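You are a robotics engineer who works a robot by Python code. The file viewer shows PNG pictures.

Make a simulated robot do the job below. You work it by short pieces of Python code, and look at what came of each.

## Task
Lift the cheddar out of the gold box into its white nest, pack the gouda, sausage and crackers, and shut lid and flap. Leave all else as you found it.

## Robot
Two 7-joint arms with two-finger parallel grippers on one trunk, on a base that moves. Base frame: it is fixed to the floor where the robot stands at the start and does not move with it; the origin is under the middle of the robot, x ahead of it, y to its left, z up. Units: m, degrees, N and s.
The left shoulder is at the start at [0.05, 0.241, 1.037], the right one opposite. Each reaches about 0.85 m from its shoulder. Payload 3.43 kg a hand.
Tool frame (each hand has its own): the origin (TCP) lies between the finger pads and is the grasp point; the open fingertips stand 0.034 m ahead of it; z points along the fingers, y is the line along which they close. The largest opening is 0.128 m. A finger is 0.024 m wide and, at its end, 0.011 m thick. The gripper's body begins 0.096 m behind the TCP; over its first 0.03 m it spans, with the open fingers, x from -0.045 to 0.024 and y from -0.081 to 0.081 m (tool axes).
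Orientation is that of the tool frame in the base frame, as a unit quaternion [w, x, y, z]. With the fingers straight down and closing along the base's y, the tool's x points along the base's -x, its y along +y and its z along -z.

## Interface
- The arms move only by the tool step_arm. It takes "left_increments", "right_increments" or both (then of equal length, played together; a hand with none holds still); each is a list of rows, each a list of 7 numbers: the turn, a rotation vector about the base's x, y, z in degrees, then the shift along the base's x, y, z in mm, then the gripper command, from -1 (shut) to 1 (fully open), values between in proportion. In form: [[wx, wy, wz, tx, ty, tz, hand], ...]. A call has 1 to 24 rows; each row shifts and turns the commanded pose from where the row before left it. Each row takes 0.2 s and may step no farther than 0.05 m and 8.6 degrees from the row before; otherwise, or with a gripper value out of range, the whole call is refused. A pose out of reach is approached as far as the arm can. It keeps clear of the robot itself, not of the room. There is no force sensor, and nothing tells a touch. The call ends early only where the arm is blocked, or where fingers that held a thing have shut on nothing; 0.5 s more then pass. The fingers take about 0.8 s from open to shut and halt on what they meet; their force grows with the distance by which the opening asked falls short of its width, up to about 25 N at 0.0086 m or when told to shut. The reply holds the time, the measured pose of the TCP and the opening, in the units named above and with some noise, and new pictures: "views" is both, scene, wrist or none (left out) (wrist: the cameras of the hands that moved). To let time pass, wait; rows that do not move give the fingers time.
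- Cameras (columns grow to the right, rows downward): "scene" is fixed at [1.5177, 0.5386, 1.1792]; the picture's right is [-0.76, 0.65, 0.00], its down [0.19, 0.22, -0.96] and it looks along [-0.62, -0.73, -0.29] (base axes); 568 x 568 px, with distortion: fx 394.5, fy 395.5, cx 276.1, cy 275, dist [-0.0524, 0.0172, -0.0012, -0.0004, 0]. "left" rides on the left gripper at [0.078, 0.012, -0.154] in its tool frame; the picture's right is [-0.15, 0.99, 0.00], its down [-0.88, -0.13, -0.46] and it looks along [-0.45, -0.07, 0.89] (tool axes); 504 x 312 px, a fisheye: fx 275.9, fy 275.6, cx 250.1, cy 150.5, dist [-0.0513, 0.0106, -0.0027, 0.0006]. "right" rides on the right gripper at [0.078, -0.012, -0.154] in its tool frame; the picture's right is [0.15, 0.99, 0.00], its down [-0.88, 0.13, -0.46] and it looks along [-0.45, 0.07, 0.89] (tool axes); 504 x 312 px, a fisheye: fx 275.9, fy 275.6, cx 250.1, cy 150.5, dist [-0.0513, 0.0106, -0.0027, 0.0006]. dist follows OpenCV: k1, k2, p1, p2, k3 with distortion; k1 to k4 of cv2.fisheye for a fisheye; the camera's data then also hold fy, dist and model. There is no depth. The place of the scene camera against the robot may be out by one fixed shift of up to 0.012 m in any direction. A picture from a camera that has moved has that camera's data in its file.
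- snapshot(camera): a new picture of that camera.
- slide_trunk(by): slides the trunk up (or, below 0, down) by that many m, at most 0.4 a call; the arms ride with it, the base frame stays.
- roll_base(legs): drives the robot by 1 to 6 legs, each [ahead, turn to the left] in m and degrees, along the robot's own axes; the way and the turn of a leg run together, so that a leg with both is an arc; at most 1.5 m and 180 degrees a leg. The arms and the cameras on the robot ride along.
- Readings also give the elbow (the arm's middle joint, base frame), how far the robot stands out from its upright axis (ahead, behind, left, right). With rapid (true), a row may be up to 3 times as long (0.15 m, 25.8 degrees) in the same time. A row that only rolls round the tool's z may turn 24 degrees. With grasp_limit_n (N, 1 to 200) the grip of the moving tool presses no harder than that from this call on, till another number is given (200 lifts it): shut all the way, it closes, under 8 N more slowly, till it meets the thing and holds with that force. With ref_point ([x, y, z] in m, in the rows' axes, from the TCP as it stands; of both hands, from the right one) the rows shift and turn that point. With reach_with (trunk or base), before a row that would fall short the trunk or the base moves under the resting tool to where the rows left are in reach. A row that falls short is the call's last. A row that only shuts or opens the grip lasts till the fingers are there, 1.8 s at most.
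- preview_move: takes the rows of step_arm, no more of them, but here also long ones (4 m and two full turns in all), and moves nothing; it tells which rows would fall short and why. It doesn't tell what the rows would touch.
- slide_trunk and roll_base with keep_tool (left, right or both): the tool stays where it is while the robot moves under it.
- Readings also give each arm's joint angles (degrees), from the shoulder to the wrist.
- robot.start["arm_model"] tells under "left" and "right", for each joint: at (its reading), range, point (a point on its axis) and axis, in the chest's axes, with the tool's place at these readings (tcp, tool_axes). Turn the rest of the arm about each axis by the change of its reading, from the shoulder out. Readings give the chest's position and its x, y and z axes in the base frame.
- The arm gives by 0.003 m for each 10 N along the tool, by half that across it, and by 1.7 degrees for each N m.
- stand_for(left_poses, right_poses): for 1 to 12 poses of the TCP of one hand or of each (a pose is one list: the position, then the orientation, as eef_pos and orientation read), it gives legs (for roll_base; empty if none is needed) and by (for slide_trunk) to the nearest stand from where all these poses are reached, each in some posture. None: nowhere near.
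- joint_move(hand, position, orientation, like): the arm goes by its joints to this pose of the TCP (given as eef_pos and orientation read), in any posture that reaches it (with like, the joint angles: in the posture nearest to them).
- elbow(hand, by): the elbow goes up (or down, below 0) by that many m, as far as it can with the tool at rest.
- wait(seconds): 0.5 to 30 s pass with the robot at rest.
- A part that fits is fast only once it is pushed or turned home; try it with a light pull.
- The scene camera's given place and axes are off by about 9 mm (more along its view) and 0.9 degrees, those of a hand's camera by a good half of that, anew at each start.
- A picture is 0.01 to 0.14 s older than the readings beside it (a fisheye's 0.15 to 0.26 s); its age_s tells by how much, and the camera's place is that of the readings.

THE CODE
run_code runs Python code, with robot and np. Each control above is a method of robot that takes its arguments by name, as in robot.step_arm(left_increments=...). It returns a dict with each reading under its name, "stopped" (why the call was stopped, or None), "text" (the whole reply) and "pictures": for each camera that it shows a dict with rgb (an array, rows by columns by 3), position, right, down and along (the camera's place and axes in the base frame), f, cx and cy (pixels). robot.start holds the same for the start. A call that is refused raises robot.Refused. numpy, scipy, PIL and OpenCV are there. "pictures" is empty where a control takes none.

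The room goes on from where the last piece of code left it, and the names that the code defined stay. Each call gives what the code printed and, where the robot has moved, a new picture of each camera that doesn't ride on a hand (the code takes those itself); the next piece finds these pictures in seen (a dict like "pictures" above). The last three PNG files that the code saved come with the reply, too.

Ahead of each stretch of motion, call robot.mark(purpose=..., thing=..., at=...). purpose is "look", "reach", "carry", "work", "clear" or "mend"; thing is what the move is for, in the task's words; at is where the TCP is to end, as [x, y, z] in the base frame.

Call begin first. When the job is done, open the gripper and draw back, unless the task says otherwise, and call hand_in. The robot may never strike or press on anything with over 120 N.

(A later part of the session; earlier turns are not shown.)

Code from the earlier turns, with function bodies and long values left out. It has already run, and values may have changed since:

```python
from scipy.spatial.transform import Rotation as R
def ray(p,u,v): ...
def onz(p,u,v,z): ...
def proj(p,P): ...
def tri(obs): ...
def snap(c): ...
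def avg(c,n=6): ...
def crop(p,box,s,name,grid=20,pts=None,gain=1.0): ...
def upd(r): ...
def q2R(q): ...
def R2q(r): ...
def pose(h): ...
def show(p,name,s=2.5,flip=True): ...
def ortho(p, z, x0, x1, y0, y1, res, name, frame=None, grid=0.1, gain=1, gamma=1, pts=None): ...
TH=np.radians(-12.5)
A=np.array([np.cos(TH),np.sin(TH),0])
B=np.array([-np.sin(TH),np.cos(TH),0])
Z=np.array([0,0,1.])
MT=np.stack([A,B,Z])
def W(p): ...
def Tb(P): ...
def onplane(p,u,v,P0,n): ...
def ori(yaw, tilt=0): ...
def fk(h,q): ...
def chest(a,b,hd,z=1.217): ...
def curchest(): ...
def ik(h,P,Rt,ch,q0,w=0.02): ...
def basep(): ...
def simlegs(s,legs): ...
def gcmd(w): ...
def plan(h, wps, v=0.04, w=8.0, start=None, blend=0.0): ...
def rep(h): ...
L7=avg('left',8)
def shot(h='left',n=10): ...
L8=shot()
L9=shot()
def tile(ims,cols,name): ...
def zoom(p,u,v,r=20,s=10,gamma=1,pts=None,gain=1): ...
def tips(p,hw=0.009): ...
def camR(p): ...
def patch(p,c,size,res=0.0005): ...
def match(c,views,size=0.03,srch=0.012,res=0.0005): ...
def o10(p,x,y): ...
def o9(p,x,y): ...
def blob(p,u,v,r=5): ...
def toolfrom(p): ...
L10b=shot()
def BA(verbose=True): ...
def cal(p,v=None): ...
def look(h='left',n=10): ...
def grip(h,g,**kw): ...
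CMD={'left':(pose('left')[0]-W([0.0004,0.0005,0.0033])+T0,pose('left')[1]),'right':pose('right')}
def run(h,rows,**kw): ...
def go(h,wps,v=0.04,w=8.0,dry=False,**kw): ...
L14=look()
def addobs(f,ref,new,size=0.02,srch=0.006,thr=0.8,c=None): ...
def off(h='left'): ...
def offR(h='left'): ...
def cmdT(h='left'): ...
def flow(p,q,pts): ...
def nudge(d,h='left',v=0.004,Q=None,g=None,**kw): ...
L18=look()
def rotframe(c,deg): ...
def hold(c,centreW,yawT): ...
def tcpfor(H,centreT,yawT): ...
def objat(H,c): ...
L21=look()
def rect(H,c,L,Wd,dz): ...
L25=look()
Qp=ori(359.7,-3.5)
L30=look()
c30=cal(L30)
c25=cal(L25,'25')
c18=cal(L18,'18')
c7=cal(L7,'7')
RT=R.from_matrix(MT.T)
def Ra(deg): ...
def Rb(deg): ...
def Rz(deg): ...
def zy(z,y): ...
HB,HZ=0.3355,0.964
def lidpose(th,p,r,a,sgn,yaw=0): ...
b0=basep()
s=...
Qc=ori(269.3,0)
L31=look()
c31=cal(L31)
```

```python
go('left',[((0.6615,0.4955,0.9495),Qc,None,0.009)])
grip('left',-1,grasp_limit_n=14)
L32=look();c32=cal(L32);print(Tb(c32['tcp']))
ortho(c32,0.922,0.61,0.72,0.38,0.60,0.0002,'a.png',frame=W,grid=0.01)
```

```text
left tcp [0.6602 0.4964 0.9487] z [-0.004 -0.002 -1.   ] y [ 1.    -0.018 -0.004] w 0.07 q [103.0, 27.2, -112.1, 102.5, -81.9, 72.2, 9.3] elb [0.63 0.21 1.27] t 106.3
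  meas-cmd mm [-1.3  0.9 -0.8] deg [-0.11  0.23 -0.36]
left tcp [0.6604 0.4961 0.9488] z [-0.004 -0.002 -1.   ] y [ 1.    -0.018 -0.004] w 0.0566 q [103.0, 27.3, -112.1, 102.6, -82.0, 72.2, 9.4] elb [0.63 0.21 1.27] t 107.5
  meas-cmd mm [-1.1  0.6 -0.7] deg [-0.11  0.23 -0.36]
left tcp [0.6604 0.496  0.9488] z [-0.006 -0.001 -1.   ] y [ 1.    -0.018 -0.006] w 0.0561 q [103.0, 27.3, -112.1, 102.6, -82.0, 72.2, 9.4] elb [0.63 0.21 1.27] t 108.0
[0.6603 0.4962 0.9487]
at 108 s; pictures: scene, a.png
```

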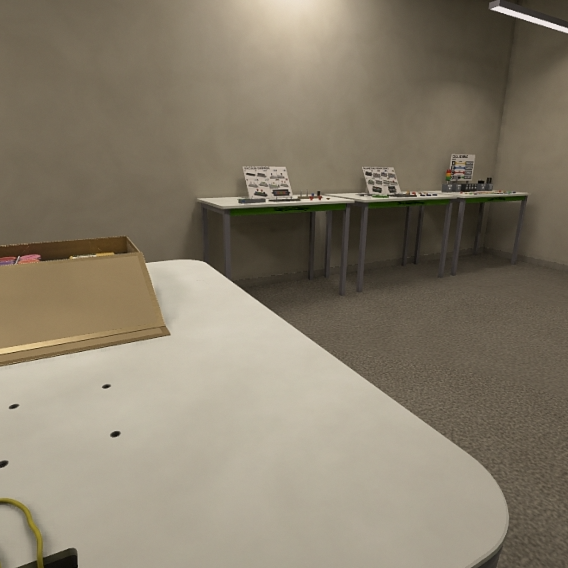

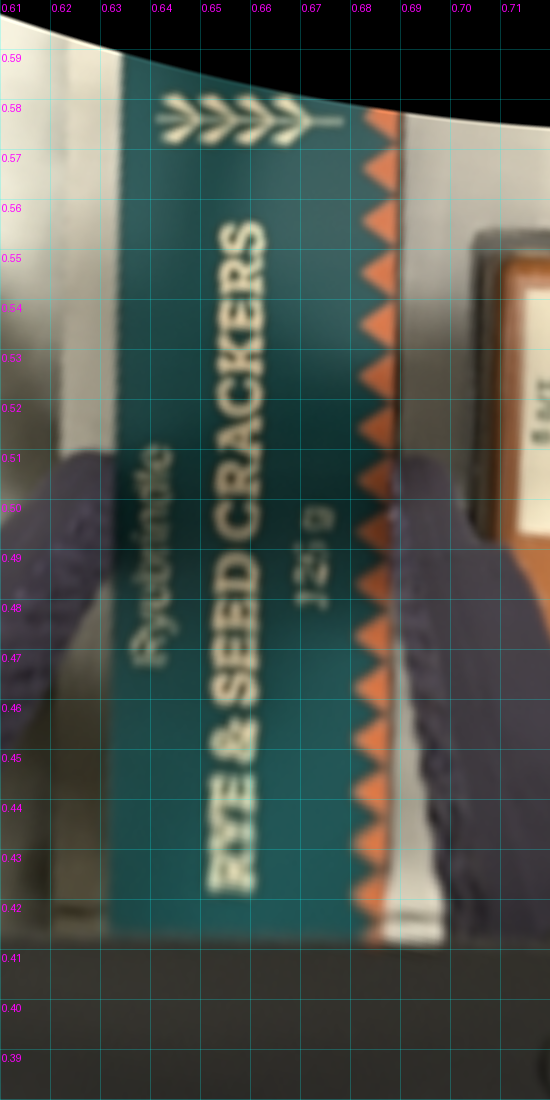

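```python
HC=hold(c32,W([0.661,0.4885,0.922]),88.97)
PH=5.0
def crk(s,da=0,db=0,yaw=-0.45):
    Q=Ra(PH)*R.from_euler('z',yaw+np.degrees(TH),degrees=True)*HC[1].inv()
    c=np.array([0.3433+da,0.2956+db-s*np.sin(np.radians(PH)),0.9183+s*np.cos(np.radians(PH))])
    return Tb(W(c)-Q.apply(HC[0])),Q
P,Qk=crk(0.072);Qk=Rz(0.2)*Qk;o=np.array([-0.001,0.001,-0.0008]);print(P)
robot.mark(purpose='carry',thing='crackers',at=list(W(crk(0.035)[0])))
s=cmdT()
w1=[(s+[0,0,0.014],Qc,None,0.007),(s+[0,0,0.10],Qc,None,0.022),((0.63,0.472,1.09),ori(260,0),None,0.028),((0.385,0.305,1.09),Rz(4)*Ra(-1.5)*Qk,None,0.028),(crk(0.128)[0]-o,Qk,None,0.022)]
w2=[(P-o,Qk,None,0.011)]
go('left',w1+w2,dry=True)
if go('left',w1) is not None:
    L33=look();c33=cal(L33);print(objat(HC,c33),flow(L32,L33,[[232,60],[240,120],[245,170]]))
    ortho(c33,0.9183,0.21,0.48,0.11,0.37,0.00025,'a.png',frame=W,grid=0.01,gamma=0.6)
    S=avg('scene');crop(S,(0,160,170,290),6,'s.png')
```

```text
[0.351  0.2878 1.0167]
29 rows; PREVIEW: every row is in reach
left tcp [0.352  0.2838 1.0733] z [-0.002  0.096 -0.995] y [-0.007 -0.995 -0.096] w 0.0561 q [102.9, 38.5, -100.2, 35.9, -77.4, 94.3, -154.5] elb [0.63 0.15 1.27] t 113.3
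  meas-cmd mm [0.  1.9 0. ] deg [ 0.25  0.1  -0.11]
left tcp [0.3521 0.2843 1.0731] z [-0.002  0.096 -0.995] y [-0.007 -0.995 -0.096] w 0.0561 q [102.9, 38.5, -100.2, 35.9, -77.4, 94.3, -154.4] elb [0.63 0.15 1.27] t 113.8
(array([0.3444, 0.2863, 1.0467]), array([ 5.25,  0.13, -0.43])) [[   0.19   -0.05]
 [   0.8     0.06]
 [ -40.06 -207.32]]
at 114 s; pictures: scene, a.png, s.png
```

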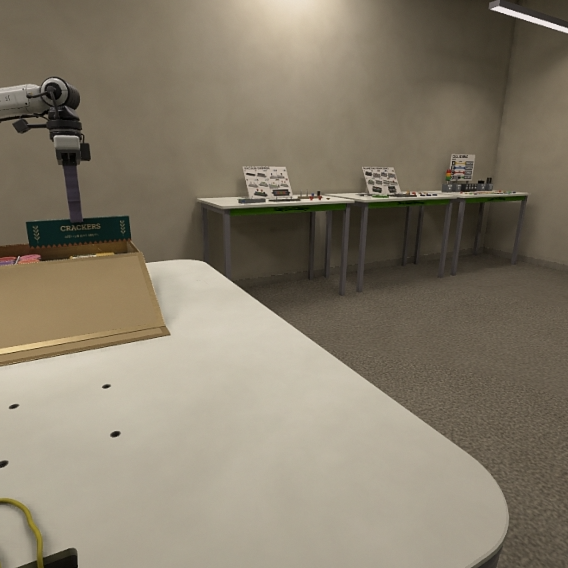

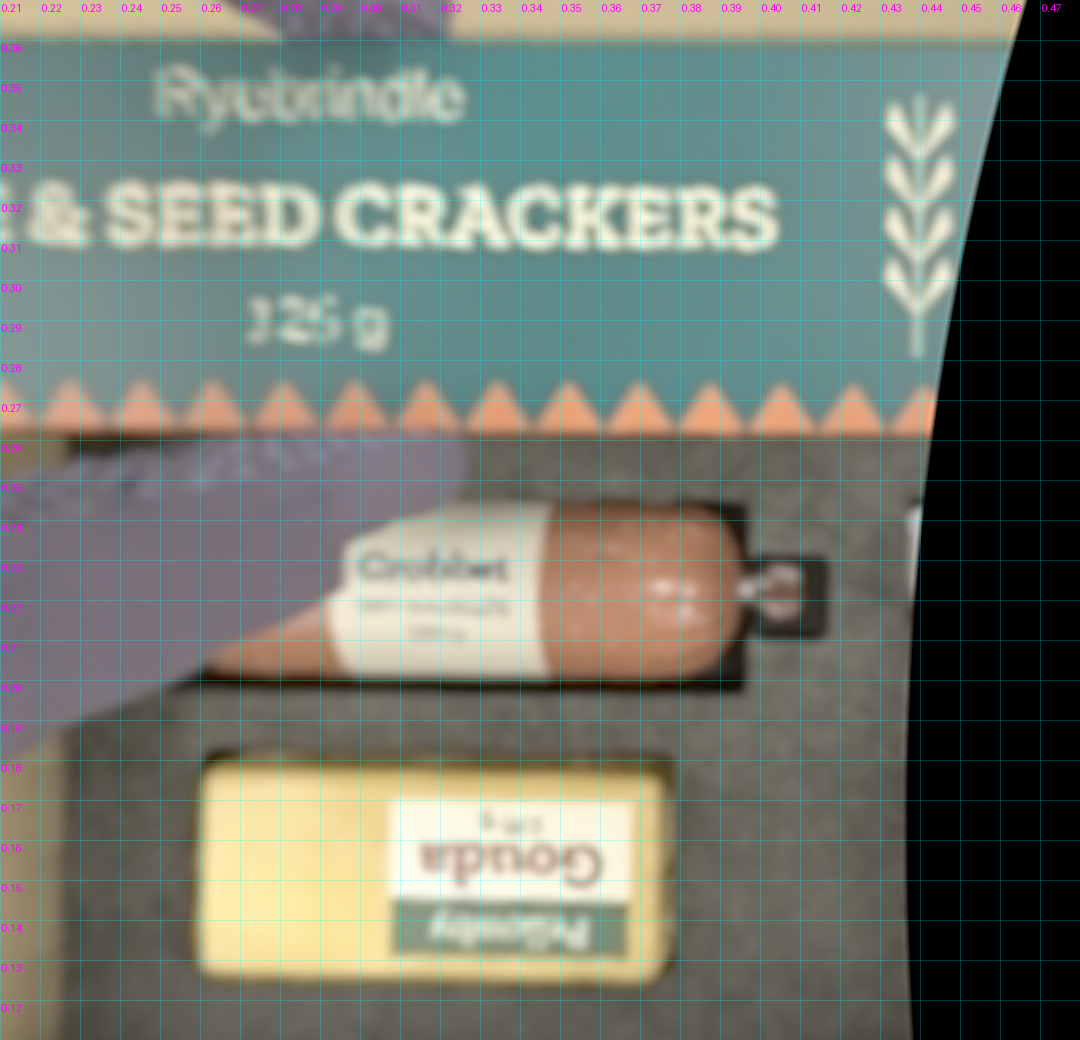

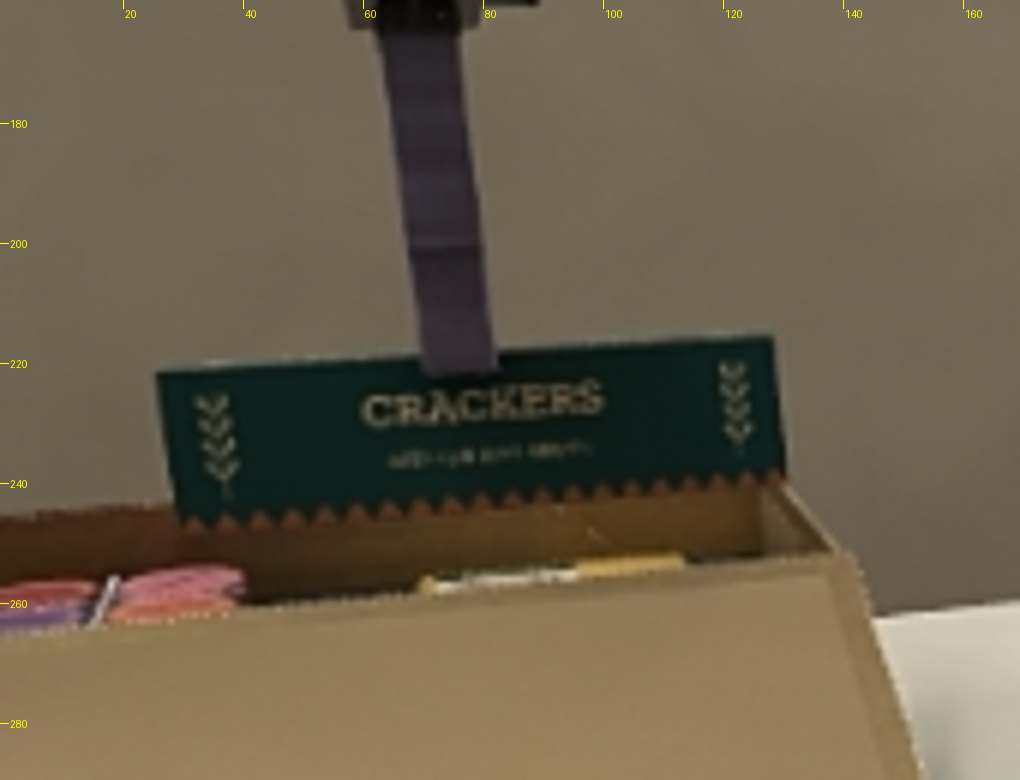

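```python
cs=[Tb(onplane(S,u,v,W([0.34,0.315,1.0]),B)) for u,v in [(25.5,221.6),(128.2,215.8),(130.8,239.3),(29.2,248.2),(76,221.8),(76,218.5)]];print(np.array(cs))
def objortho(H,c,name,x=0.11,y=0.045,res=0.0002):
    Ro=c['Q']*H[1];C=c['tcp']+c['Q'].apply(H[0])
    return ortho(c,0,-x,x,-y,y,res,name,frame=lambda P:C+Ro.apply(P),grid=0.01)
o=np.array([0.0018,0.0022,0.0])
go('left',[(crk(0.115)[0]-o,Qk,None,0.007),(crk(0.070)[0]-o,Qk,None,0.009)])
L34=look();c34=cal(L34);print(objat(HC,c34))
tile([objortho(HC,c32,None),objortho(HC,c34,None)],1,'b.png')
pts=rect(HC,c34,0.207,0.0567,-0.060);print(np.array(pts))
ortho(c34,0.9183,0.21,0.48,0.11,0.37,0.00025,'a.png',frame=W,grid=0.01,gamma=0.6,pts=[p[:2] for p in pts])
```

```text
[[0.4645 0.315  1.0509]
 [0.2547 0.315  1.0478]
 [0.2543 0.315  0.992 ]
 [0.4664 0.315  0.9936]
 [0.3672 0.315  1.0427]
 [0.3663 0.315  1.05  ]]
left tcp [0.3501 0.2885 1.013 ] z [-0.002  0.096 -0.995] y [-0.007 -0.995 -0.096] w 0.0561 q [96.7, 39.3, -99.9, 37.7, -77.5, 88.1, -153.9] elb [0.62 0.15 1.24] t 115.7
  meas-cmd mm [ 0.9  2.7 -1.7] deg [ 0.25  0.1  -0.11]
left tcp [0.3501 0.2886 1.0134] z [-0.002  0.096 -0.995] y [-0.007 -0.995 -0.096] w 0.0561 q [96.7, 39.3, -99.9, 37.8, -77.5, 88.1, -153.9] elb [0.62 0.15 1.24] t 116.2
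(array([0.3412, 0.2898, 0.987 ]), array([ 5.26,  0.15, -0.41]))
[[0.2374 0.2678 0.925 ]
 [0.2378 0.3243 0.9302]
 [0.4444 0.2664 0.9244]
 [0.4448 0.3228 0.9296]]
at 116 s; pictures: scene, b.png, a.png
```

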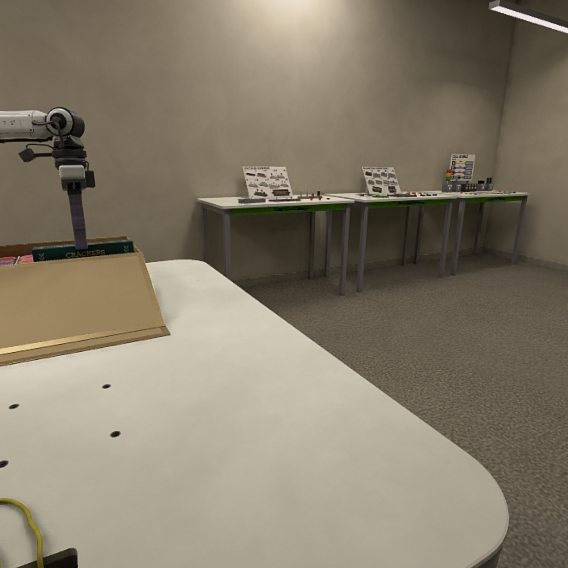

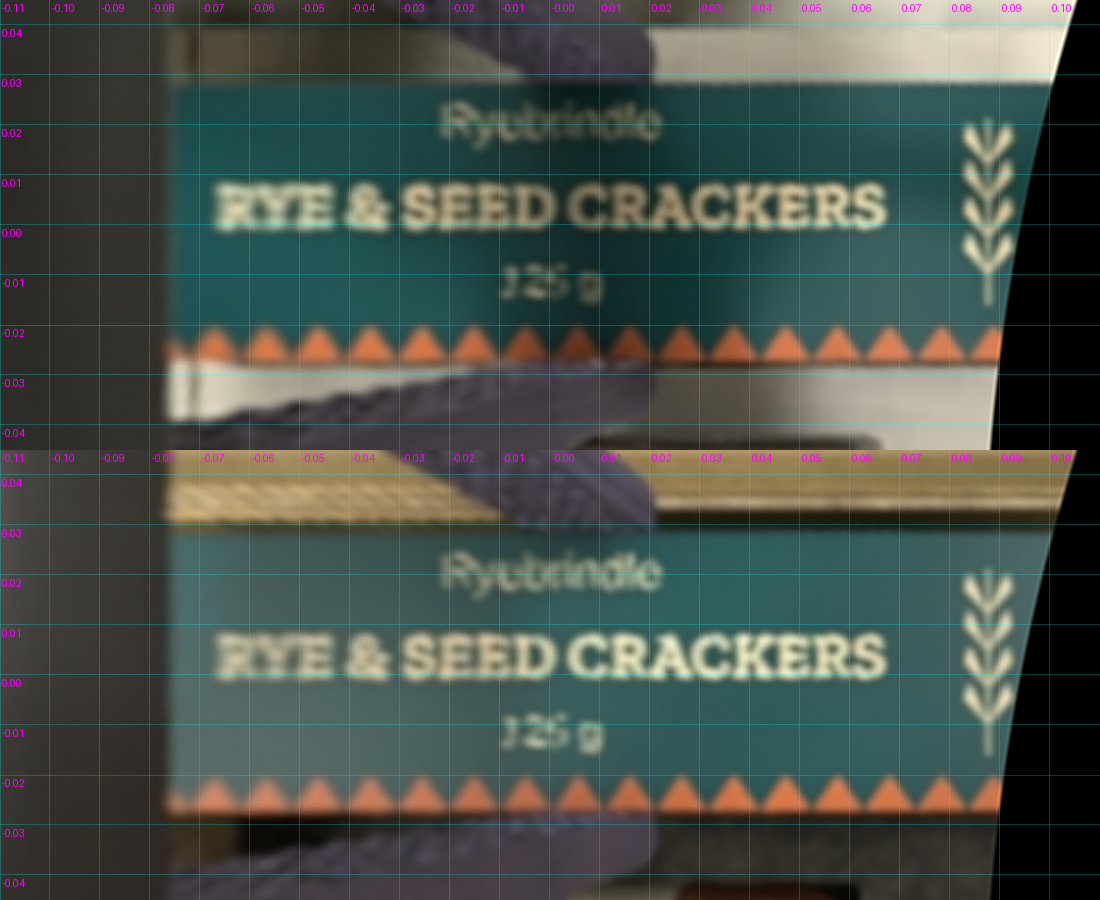

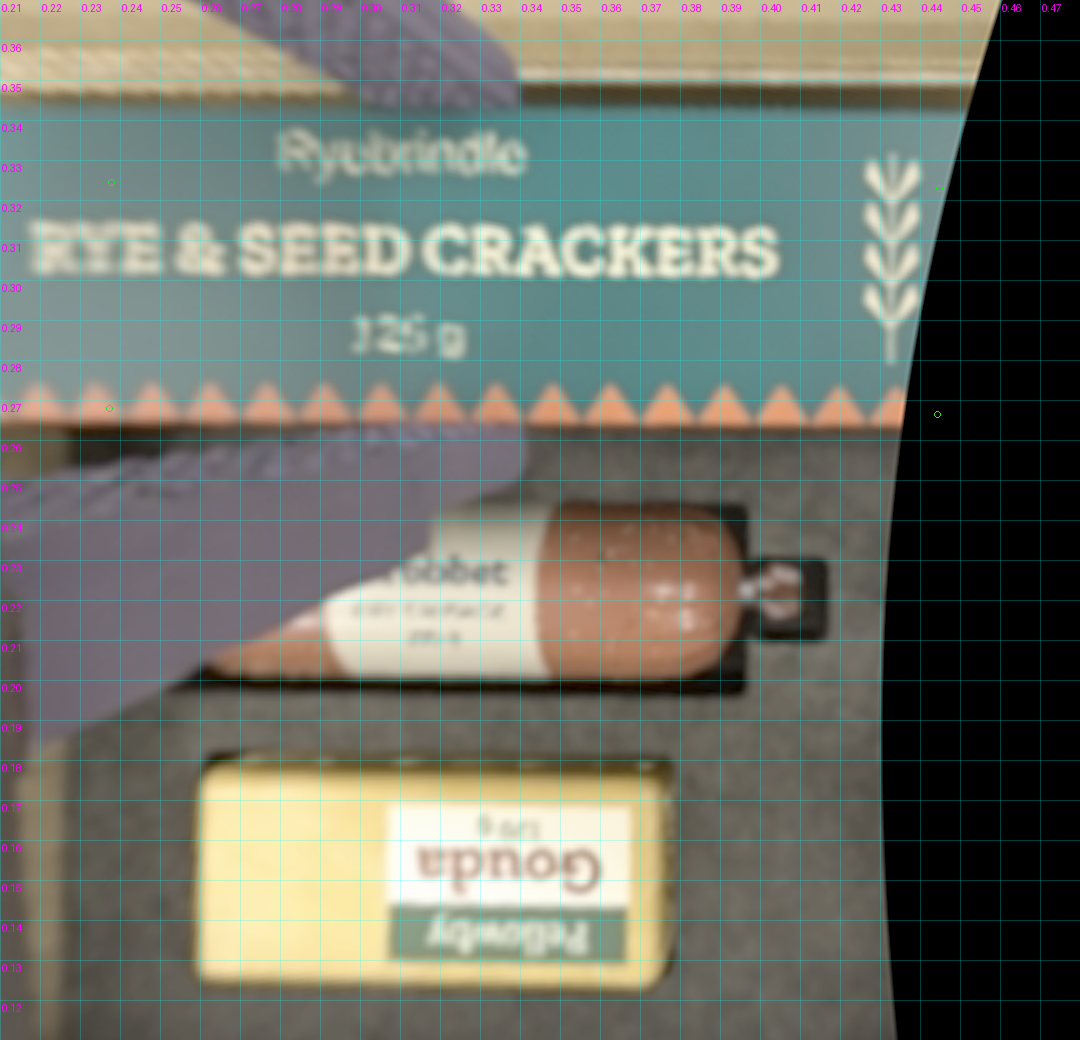

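```python
t5=np.tan(np.radians(5.25))
nudge([0,0.019*t5-0.0005,-0.019],v=0.004)
if off()[2]<0.0005:
    nudge([0,0.011*t5-0.0005,-0.011],v=0.004)
    if off()[2]<0.0005: nudge([0,0.009*t5,-0.009],v=0.003)
L35=look();c35=cal(L35);print(objat(HC,c35))
tile([objortho(HC,c32,None),objortho(HC,c35,None)],1,'b.png')
ortho(c35,0.9183,0.21,0.48,0.11,0.37,0.00025,'a.png',frame=W,grid=0.01,gamma=0.6)
```

```text
left tcp [0.3486 0.2888 0.9945] z [-0.002  0.096 -0.995] y [-0.007 -0.995 -0.096] w 0.0561 q [94.8, 39.8, -99.8, 38.8, -77.6, 86.1, -153.5] elb [0.63 0.15 1.23] t 117.5
  meas-cmd mm [-0.6  1.8 -1.2] deg [ 0.25  0.1  -0.11]
left tcp [0.3483 0.2905 0.9851] z [-0.002  0.096 -0.995] y [-0.007 -0.995 -0.096] w 0.0561 q [93.6, 39.5, -99.7, 38.2, -77.6, 85.1, -153.9] elb [0.63 0.15 1.23] t 118.5
  meas-cmd mm [-0.9  2.9  0.4] deg [ 0.25  0.1  -0.11]
left tcp [0.3477 0.2896 0.9753] z [-0.002  0.096 -0.995] y [-0.009 -0.995 -0.096] w 0.0561 q [92.6, 39.3, -99.6, 37.8, -77.6, 84.2, -154.1] elb [0.63 0.15 1.22] t 119.7
  meas-cmd mm [-1.5  1.2 -0.4] deg [ 0.26  0.1  -0.24]
left tcp [0.3477 0.2895 0.9752] z [-0.     0.096 -0.995] y [-0.009 -0.995 -0.096] w 0.0561 q [92.6, 39.3, -99.6, 37.9, -77.6, 84.2, -154.1] elb [0.63 0.15 1.22] t 120.2
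(array([0.3402, 0.2911, 0.9482]), array([ 5.22,  0.02, -0.48]))
at 120 s; pictures: scene, b.png, a.png
```

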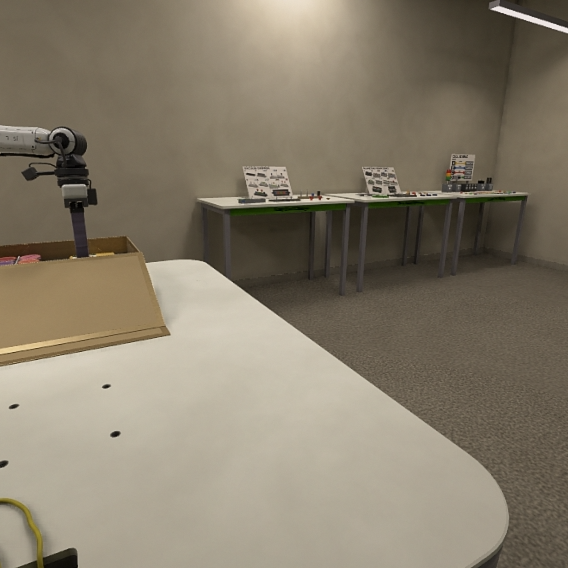

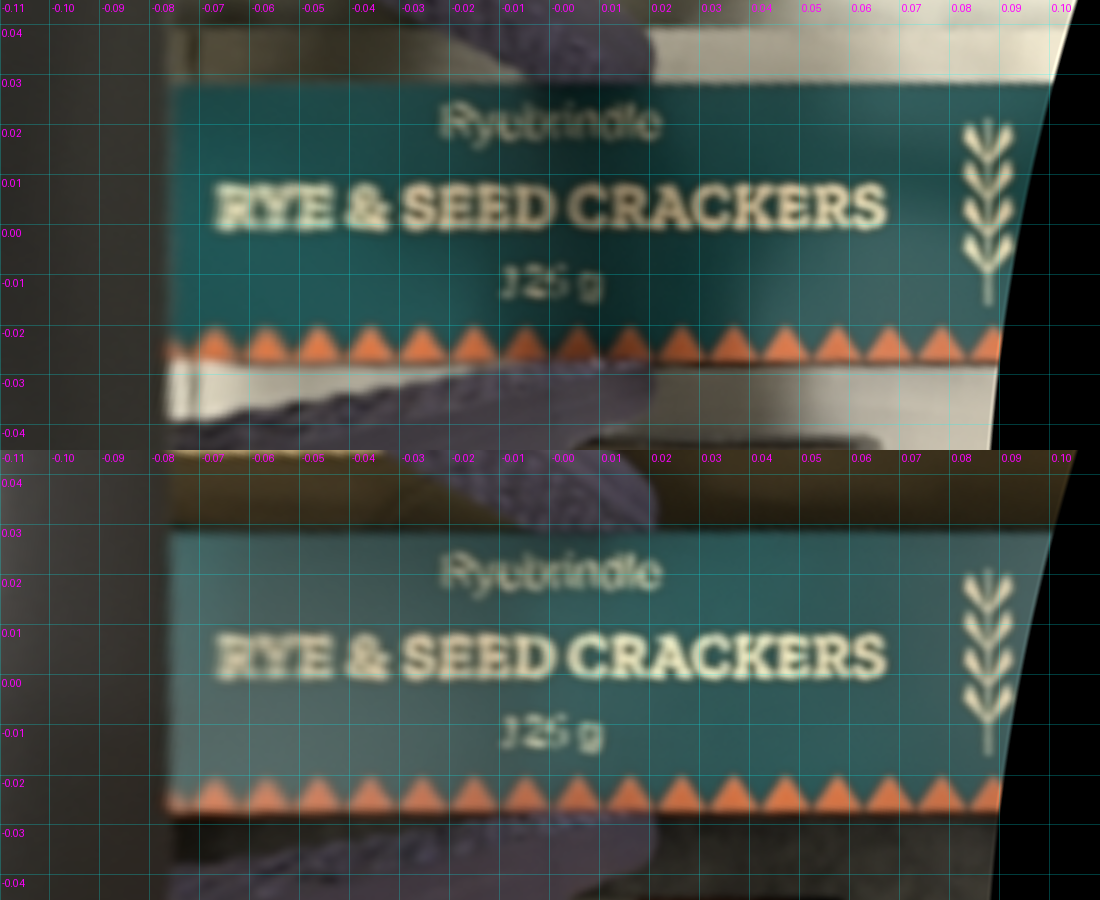

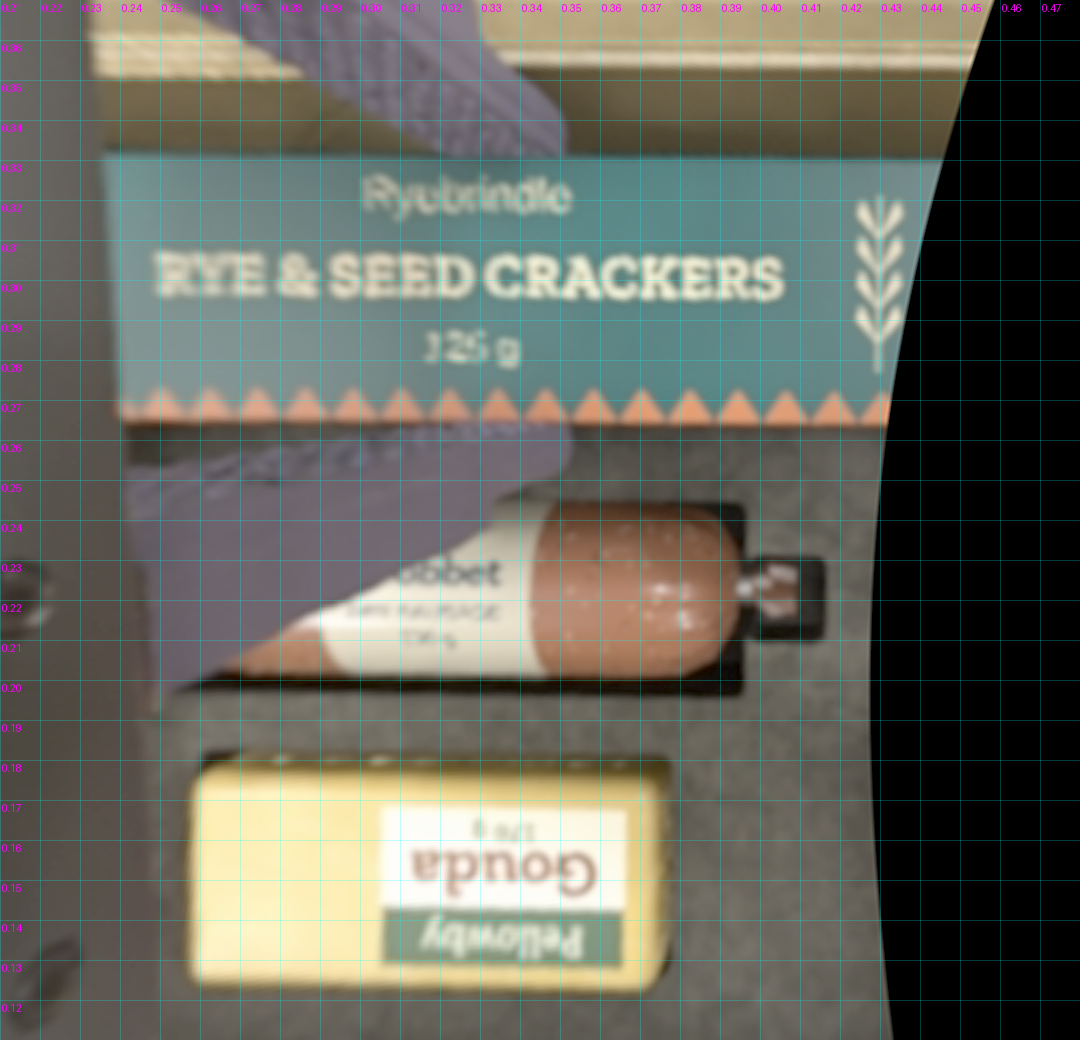

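```python
nudge([0.0005,0.001,-0.009],v=0.003,Q=Ra(-0.6)*Qk)
robot.mark(purpose='clear',thing='crackers',at=list(W([0.37,0.27,1.06])))
d=-B*0.8
run('left',[[0,0,0,0,0,0,gcmd(0.0605)],[0,0,0,float(d[0]),float(d[1]),0,gcmd(0.0605)],[0,0,0,float(d[0]),float(d[1]),0,gcmd(0.0605)]])
L36=look();c36=cal(L36)
tile([objortho(HC,c35,None),objortho(HC,c36,None)],1,'b.png')
ortho(c36,0.929,0.21,0.48,0.11,0.37,0.00025,'a.png',frame=W,grid=0.01,gamma=0.6)
```

```text
left tcp [0.3498 0.2913 0.966 ] z [-0.007  0.084 -0.996] y [-0.011 -0.996 -0.084] w 0.0561 q [91.9, 39.2, -99.9, 38.5, -78.1, 83.3, -153.5] elb [0.62 0.15 1.22] t 121.3
  meas-cmd mm [ 0.2  2.  -0.7] deg [ 0.13  0.37 -0.33]
left tcp [0.349  0.2892 0.9665] z [-0.003  0.086 -0.996] y [-0.011 -0.996 -0.086] w 0.0601 q [91.9, 39.5, -99.9, 38.5, -78.1, 83.3, -153.8] elb [0.63 0.15 1.22] t 122.5
  meas-cmd mm [-0.7  1.4 -0.2] deg [ 0.27  0.16 -0.33]
left tcp [0.349  0.2891 0.9666] z [-0.007  0.084 -0.996] y [-0.011 -0.996 -0.084] w 0.0601 q [91.9, 39.5, -99.9, 38.5, -78.1, 83.3, -153.8] elb [0.63 0.15 1.22] t 123.0
at 123 s; pictures: scene, b.png, a.png
```

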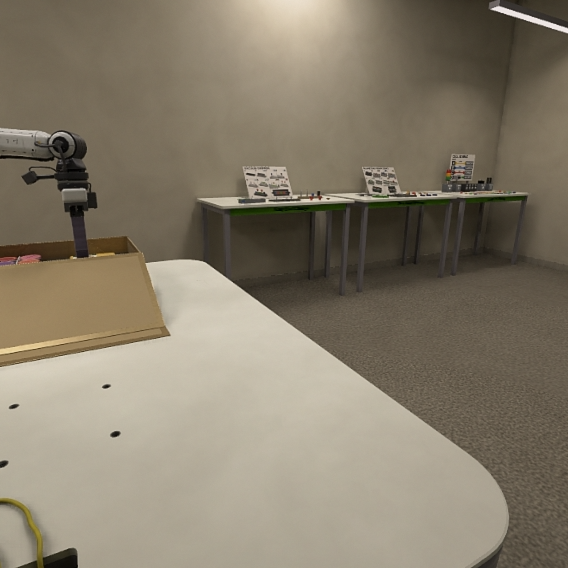

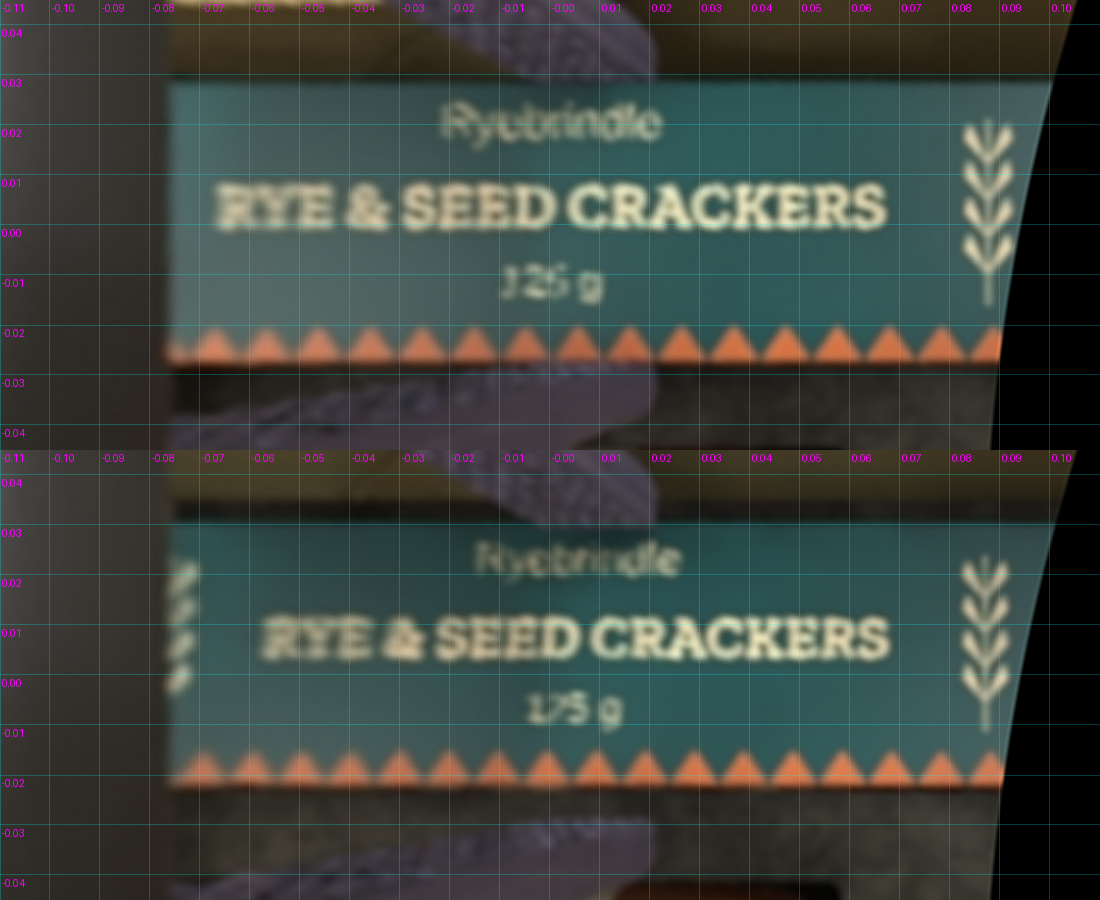

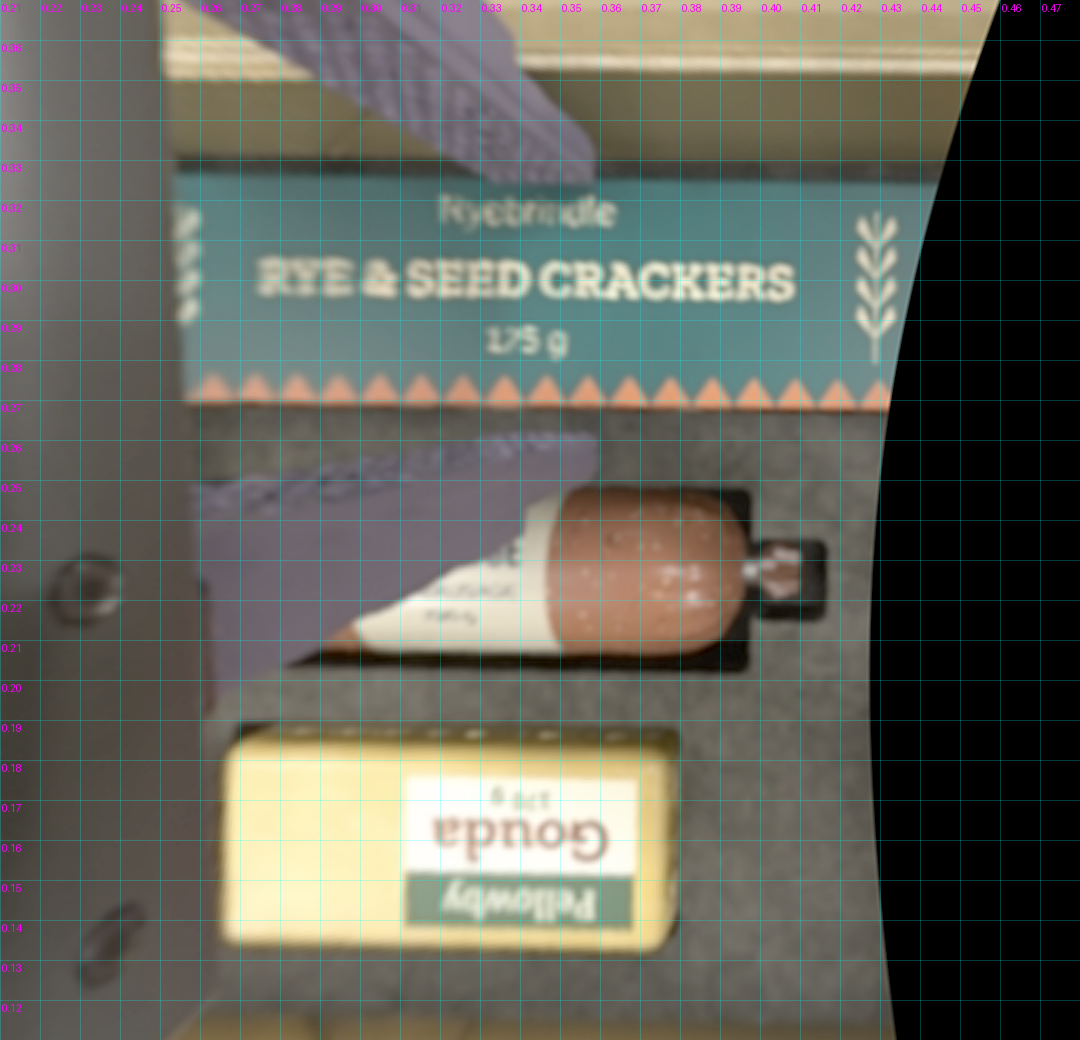

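```python
s=cmdT();Q=CMD['left'][1]
go('left',[(s+[0,-0.005,0.016],Q,None,0.008),(s+[0.003,-0.012,0.065],Q,None,0.02),((0.39,0.28,1.075),ori(180,0),None,0.03),((0.53,0.32,1.10),ori(178,2),None,0.036)])
L37=look();c37=cal(L37)
crop(L37,(0,0,504,240),2.5,'l.png',gain=1.2)
ortho(c37,0.964,0.2,0.62,0.07,0.40,0.0004,'a.png',frame=W,grid=0.02)
c30=cal(L30);c9=cal(L9,'9');c10=cal(L10b,'10');c8=cal(L8,'8');c21=cal(L21,'21')
print('front-left rim corner',[(Tb(x),e) for x,e in [tri([(c10,175,20.5),(c30,60,45),(c21,116,12)])]])
for nm,c in [('jam pink',(0.455,0.165,0.95)),('jam orange',(0.455,0.215,0.95))]:
    o,sc=match(c,[c37,c9],0.03,0.025);X,e=tri([(c37,*o[0]),(c9,*o[1])]);print(nm,Tb(X),sc,e)
```

```text
left tcp [0.531  0.3215 1.1004] z [-0.041  0.004 -0.999] y [-0.037 -0.999 -0.003] w 0.0601 q [113.5, 57.3, -99.3, 97.7, -78.1, 97.6, -113.5] elb [0.66 0.05 1.29] t 126.0
  meas-cmd mm [1.  1.5 0.4] deg [ 0.18  0.32 -0.09]
left tcp [0.5307 0.3214 1.0999] z [-0.035  0.007 -0.999] y [-0.039 -0.999 -0.006] w 0.0601 q [113.4, 57.2, -99.3, 97.4, -77.9, 97.7, -113.7] elb [0.67 0.05 1.29] t 126.5
front-left rim corner [(array([0.2222, 0.102 , 0.964 ]), [array([-0.5,  0.8]), array([0.7, 0.1]), array([-0.3, -0.8])])]
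jam pink [0.4522 0.161  0.9441] [0.98] [array([ 0.9, -0.2]), array([ 0.9, -0.5])]
jam orange [0.452  0.2119 0.9437] [0.98] [array([ 0.9, -0.3]), array([ 0.9, -0.4])]
at 126 s; pictures: scene, l.png, a.png
```

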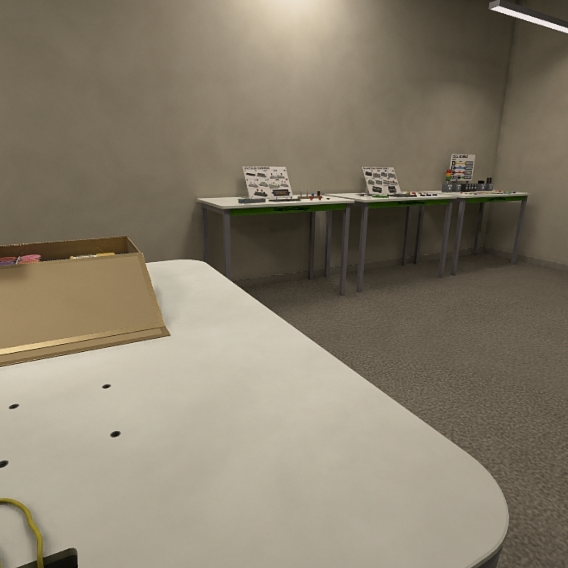

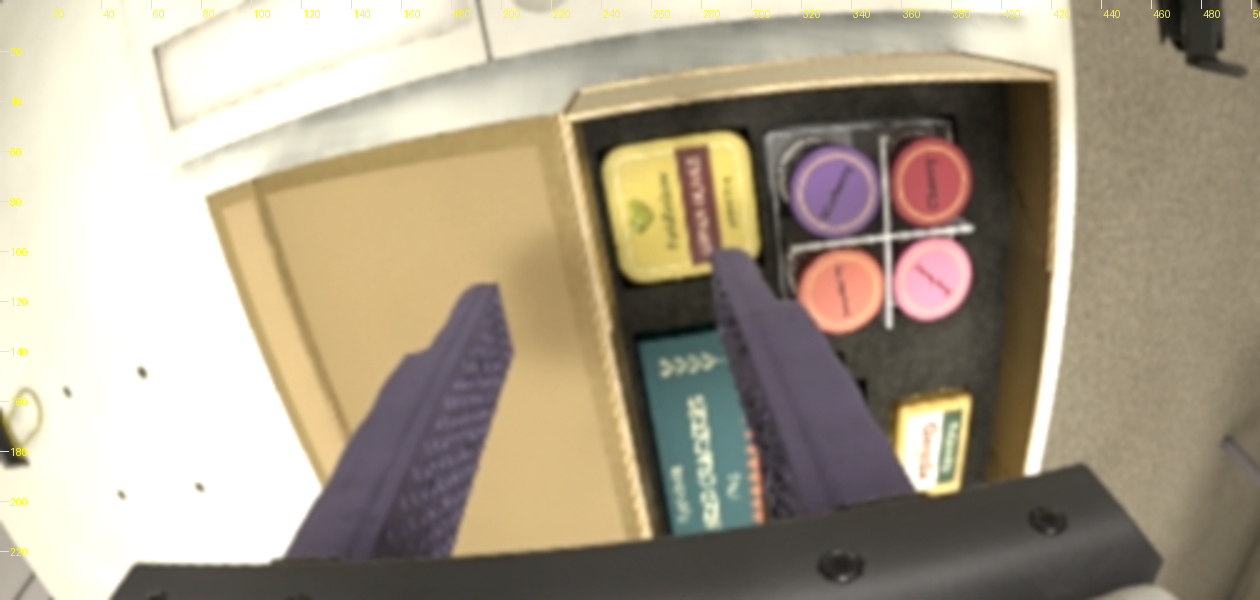

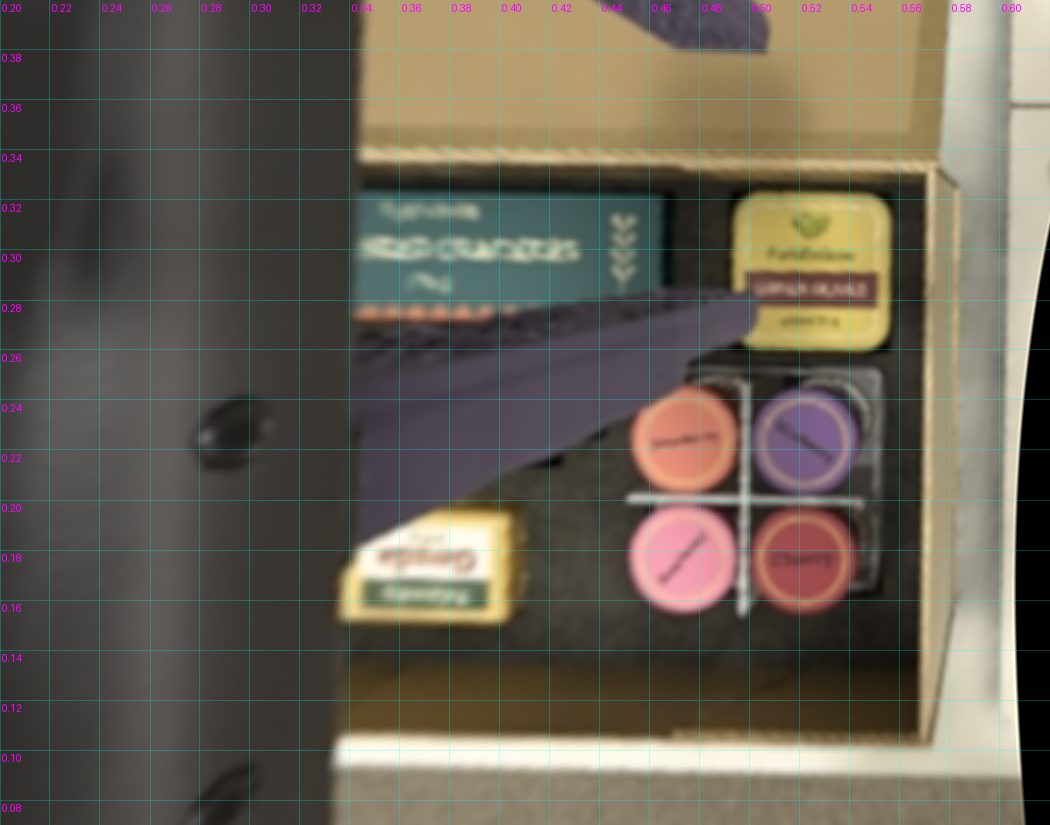

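```python
def boxpts(x,y,z,n=(3,3,25)):
    return np.stack(np.meshgrid(np.linspace(*x,n[0]),np.linspace(*y,n[1]),np.linspace(*z,n[2])),-1).reshape(-1,3)
def handpts(P,Q,w):
    f=lambda s:np.r_[boxpts((-.012,.012),(s*w/2,s*(w/2+.011)),(-.009,.035),(3,3,45)),boxpts((-.012,.012),(s*w/2,s*(w/2+.016)),(-.096,-.009),(3,3,60))]
    body=np.r_[boxpts((-.045,.024),(-.081,.081),(-.15,-.096),(5,9,4)),boxpts((.05,.095),(-.01,.04),(-.18,-.145),(3,3,3))]
    M=MT@Q.as_matrix();return [np.array(P)+x@M.T for x in (f(-1),f(1),body)]
OB={'table':((0,0,0),(0.81,1.13,0.858)),'tray':((0.595,0.04,0),(0.8,0.61,0.873)),'ched':((0.712,0.43,0),(0.768,0.547,0.887)),'box':((0.223,0.1,0),(0.575,0.337,0.952)),'wall':((0.568,0.1,0),(0.575,0.337,0.965))}
def clear(pts): 
    d={k:np.linalg.norm(np.maximum(0,np.maximum(np.array(lo)-pts,pts-np.array(hi))),axis=1).min() for k,(lo,hi) in OB.items()};k=min(d,key=d.get);return k,round(d[k],3)
EA=0.577;HB=0.335
def cage(P,Q,w):
    f1,f2,body=handpts(P,Q,w);out=[]
    for f in (f1,f2):
        g=f[f[:,0]<EA];an=np.degrees(np.arctan2(g[:,2]-HZ,g[:,1]-HB));an=np.where(an<-90,an+360,an)
        out.append((an.min(),an.max(),EA-f[:,0].min()) if len(g) else (np.nan,np.nan,EA-f[:,0].min()))
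    return 'lid in [%.1f,%.1f] e %.3f %.3f body a>%.3f'%(out[0][1],out[1][0],out[0][2],out[1][2],body[:,0].min()),clear(np.r_[f1,f2]),clear(body)
def lidp(th):
    p=np.interp(th,[-25,10,60,130,175],[42,37,32,32,32]);r=np.interp(th,[-25,30,120,175],[0.108,0.13,0.14,0.165]);w=np.interp(th,[-25,-15,40,175],[0.06,0.06,0.04,0.04])
    ro=np.interp(th,[-25,20,90,175],[0,25,90,170])
    t=np.radians(ro);Q=Rb(-p)*zy([-1,0,0],[0,-np.sin(t),np.cos(t)]);M=MT@Q.as_matrix();t=np.radians(th)
    X=np.array([EA-0.012,HB+r*np.cos(t),HZ+r*np.sin(t)])   # the tool's axis passes here
    e=min(EA-f[:,0].min() for f in handpts(X,Q,w)[:2]);want=np.interp(th,[-25,20,140,175],[0.022,0.03,0.03,0.02])
    P=X+M[:,2]*(want-e)/-M[0,2]
    return P,Q,w
s=simlegs(b0,[[-0.15,0]]);ch=chest(*s);q=np.array([100,15,-125,85,-126,64,-150.])
for th in [-20,-18,-15,-10,0,15,30,50,70,90,110,130,150,160,165,168,170]:
    P,Q,w=lidp(th);q,e,er,el=ik('left',W(P),Q,ch,q,w=0.05);print(th,P.round(3),round(w,3),*cage(P,Q,w),q.round(),round(e,4))
```

```text
-20 [0.561 0.438 0.923] 0.06 lid in [-29.7,-25.1] e 0.023 0.070 body a>0.578 ('table', np.float64(0.011)) ('ched', np.float64(0.046)) [  96.   19. -125.   84. -133.   68. -152.] 0.0
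-18 [0.561 0.44  0.926] 0.06 lid in [-27.8,-22.9] e 0.023 0.070 body a>0.578 ('table', np.float64(0.014)) ('ched', np.float64(0.048)) [  96.   19. -125.   84. -134.   69. -151.] 0.0
-15 [0.561 0.443 0.932] 0.06 lid in [-24.7,-19.6] e 0.024 0.070 body a>0.579 ('table', np.float64(0.019)) ('ched', np.float64(0.05)) [  96.   19. -124.   84. -134.   70. -150.] 0.0
-10 [0.562 0.447 0.942] 0.058 lid in [-19.4,-14.1] e 0.025 0.069 body a>0.580 ('table', np.float64(0.029)) ('ched', np.float64(0.057)) [  97.   19. -124.   85. -134.   71. -148.] 0.0
0 [0.563 0.453 0.963] 0.055 lid in [-8.8,-2.6] e 0.026 0.066 body a>0.583 ('tray', np.float64(0.05)) ('ched', np.float64(0.072)) [  98.   19. -122.   86. -134.   73. -143.] 0.0
15 [0.565 0.455 0.996] 0.049 lid in [7.4,14.7] e 0.029 0.062 body a>0.588 ('tray', np.float64(0.081)) ('ched', np.float64(0.101)) [ 101.   19. -120.   88. -134.   76. -136.] 0.0
30 [0.569 0.448 1.032] 0.044 lid in [23.7,31.7] e 0.030 0.056 body a>0.595 ('wall', np.float64(0.11)) ('ched', np.float64(0.135)) [ 104.   22. -118.   92. -133.   80. -125.] 0.0
50 [0.575 0.42  1.072] 0.04 lid in [44.3,54.5] e 0.030 0.047 body a>0.609 ('wall', np.float64(0.11)) ('ched', np.float64(0.181)) [ 108.   27. -117.  100. -134.   83. -108.] 0.0
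70 [0.579 0.381 1.099] 0.04 lid in [63.8,76.8] e 0.030 0.039 body a>0.624 ('wall', np.float64(0.115)) ('wall', np.float64(0.196)) [ 112.   35. -116.  108. -134.   86.  -91.] 0.0
90 [0.583 0.335 1.112] 0.04 lid in [82.8,97.2] e 0.030 0.030 body a>0.641 ('wall', np.float64(0.119)) ('wall', np.float64(0.205)) [ 114.   45. -114.  116. -136.   87.  -76.] 0.0
110 [0.579 0.287 1.103] 0.04 lid in [103.4,116.1] e 0.039 0.030 body a>0.624 ('wall', np.float64(0.102)) ('wall', np.float64(0.185)) [ 111.   55. -112.  121. -140.   86.  -62.] 0.0
130 [0.575 0.242 1.081] 0.04 lid in [125.8,135.3] e 0.047 0.030 body a>0.612 ('wall', np.float64(0.074)) ('wall', np.float64(0.161)) [ 104.   65. -109.  125. -147.   83.  -47.] 0.0001
150 [0.574 0.202 1.047] 0.04 lid in [147.6,154.8] e 0.050 0.027 body a>0.607 ('wall', np.float64(0.036)) ('wall', np.float64(0.139)) [  94.   74. -104.  127. -154.   79.  -30.] 0.0001
160 [0.575 0.186 1.025] 0.04 lid in [157.8,164.8] e 0.049 0.024 body a>0.608 ('wall', np.float64(0.014)) ('wall', np.float64(0.128)) [  87.   77. -101.  127. -158.   76.  -20.] 0.0001
165 [0.576 0.18  1.012] 0.04 lid in [162.9,169.8] e 0.048 0.023 body a>0.609 ('wall', np.float64(0.003)) ('tray', np.float64(0.119)) [  84.   77. -101.  127. -161.   75.  -15.] 0.0001
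168 [0.576 0.177 1.005] 0.04 lid in [165.9,172.8] e 0.048 0.022 body a>0.610 ('wall', np.float64(0.0)) ('tray', np.float64(0.111)) [  82.   78. -100.  127. -162.   74.  -11.] 0.0001
170 [0.577 0.175 1.   ] 0.04 lid in [167.9,174.7] e 0.048 0.021 body a>0.610 ('wall', np.float64(0.0)) ('tray', np.float64(0.106)) [  81.   78. -100.  127. -163.   73.   -9.] 0.0001
at 126 s; pictures: none, as the robot has not moved
```

```python
def lidp(th):
    p=np.interp(th,[-25,10,60,130,175],[42,37,32,33,35]);r=np.interp(th,[-21,30,100,165],[0.100,0.13,0.15,0.192]);w=np.interp(th,[-21,-5,40,175],[0.076,0.062,0.042,0.042])
    ro=np.interp(th,[-25,20,90,175],[0,25,90,170])
    t=np.radians(ro);Q=Rb(-p)*zy([-1,0,0],[0,-np.sin(t),np.cos(t)]);M=MT@Q.as_matrix();t=np.radians(th)
    X=np.array([EA-0.012,HB+r*np.cos(t),HZ+r*np.sin(t)])
    e=min(EA-f[:,0].min() for f in handpts(X,Q,w)[:2]);want=np.interp(th,[-25,20,140,175],[0.022,0.03,0.03,0.02])
    return X+M[:,2]*(want-e)/-M[0,2],Q,w
for th in [-20,-19,-18,-10,0,90,160,165,167,168]:
    P,Q,w=lidp(th);print(th,P.round(3),round(w,3),*cage(P,Q,w))
P0,Q0,w0=lidp(-19);z0=MT@Q0.apply([0,0,1])
robot.mark(purpose='reach',thing='lid',at=list(W(P0)))
r=upd(robot.roll_base(legs=[[-0.15,0]]));print(r['stopped'],r.get('cut short'),basep());CMD={h:pose(h) for h in CMD};rep('left')
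Pp=P0-z0*0.05
go('left',[(P0-z0*0.085+[0,-0.015,0.03],Q0,gcmd(w0)),(Pp,Q0,None,0.02)]+[(lidp(t)[0],lidp(t)[1],None) for t in (-19,10,35,60,85,110,135,155,167)],dry=True)
for row_i,(PP,QQ) in enumerate([(cmdT()+(P0-z0*0.085+[0,-0.015,0.03]-cmdT())*k,R.from_rotvec((Q0*CMD['left'][1].inv()).as_rotvec()*k)*CMD['left'][1]) for k in (0.25,0.5,0.75,1)]+[(Pp,Q0)]): print(PP.round(3),*cage(PP,QQ,w0))
```

```text
-20 [0.556 0.43  0.922] 0.075 lid in [-34.1,-25.0] e 0.023 0.080 body a>0.573 ('table', np.float64(0.004)) ('ched', np.float64(0.048))
-19 [0.556 0.431 0.924] 0.074 lid in [-32.9,-23.9] e 0.023 0.079 body a>0.574 ('table', np.float64(0.006)) ('ched', np.float64(0.049))
-18 [0.557 0.432 0.925] 0.073 lid in [-31.8,-22.8] e 0.023 0.078 body a>0.574 ('table', np.float64(0.008)) ('ched', np.float64(0.05))
-10 [0.559 0.44  0.941] 0.066 lid in [-22.0,-13.9] e 0.025 0.074 body a>0.577 ('table', np.float64(0.025)) ('ched', np.float64(0.057))
0 [0.562 0.447 0.961] 0.06 lid in [-10.5,-2.4] e 0.026 0.069 body a>0.581 ('tray', np.float64(0.047)) ('ched', np.float64(0.072))
90 [0.583 0.335 1.123] 0.042 lid in [82.9,97.1] e 0.030 0.030 body a>0.640 ('wall', np.float64(0.129)) ('wall', np.float64(0.215))
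160 [0.574 0.158 1.034] 0.042 lid in [158.6,164.3] e 0.052 0.024 body a>0.601 ('wall', np.float64(0.022)) ('wall', np.float64(0.134))
165 [0.574 0.15  1.02 ] 0.042 lid in [163.7,169.3] e 0.051 0.023 body a>0.601 ('wall', np.float64(0.008)) ('wall', np.float64(0.126))
167 [0.574 0.148 1.014] 0.042 lid in [165.7,171.3] e 0.051 0.022 body a>0.602 ('wall', np.float64(0.002)) ('wall', np.float64(0.123))
168 [0.574 0.147 1.01 ] 0.042 lid in [166.7,172.4] e 0.051 0.022 body a>0.602 ('wall', np.float64(0.0)) ('wall', np.float64(0.121))
None None [  1.2291   0.3003 151.4   ]
left tcp [0.6684 0.2461 1.1012] z [-0.039  0.007 -0.999] y [-0.039 -0.999 -0.005] w 0.0601 q [113.4, 57.3, -99.3, 97.5, -78.0, 97.6, -113.7] elb [ 0.8  -0.02  1.29] t 127.7
41 rows; PREVIEW: every row is in reach
[0.656 0.288 1.078] lid in [nan,nan] e -0.074 -0.044 body a>0.608 ('wall', np.float64(0.101)) ('wall', np.float64(0.22))
[0.644 0.331 1.055] lid in [nan,nan] e -0.066 -0.016 body a>0.607 ('wall', np.float64(0.08)) ('wall', np.float64(0.205))
[0.632 0.373 1.032] lid in [nan,67.8] e -0.055 0.004 body a>0.618 ('wall', np.float64(0.062)) ('ched', np.float64(0.171))
[0.62  0.416 1.009] lid in [nan,29.3] e -0.041 0.015 body a>0.638 ('tray', np.float64(0.077)) ('ched', np.float64(0.125))
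[0.594 0.431 0.956] lid in [nan,-2.3] e -0.015 0.041 body a>0.611 ('tray', np.float64(0.024)) ('ched', np.float64(0.071))
at 128 s; pictures: scene
```

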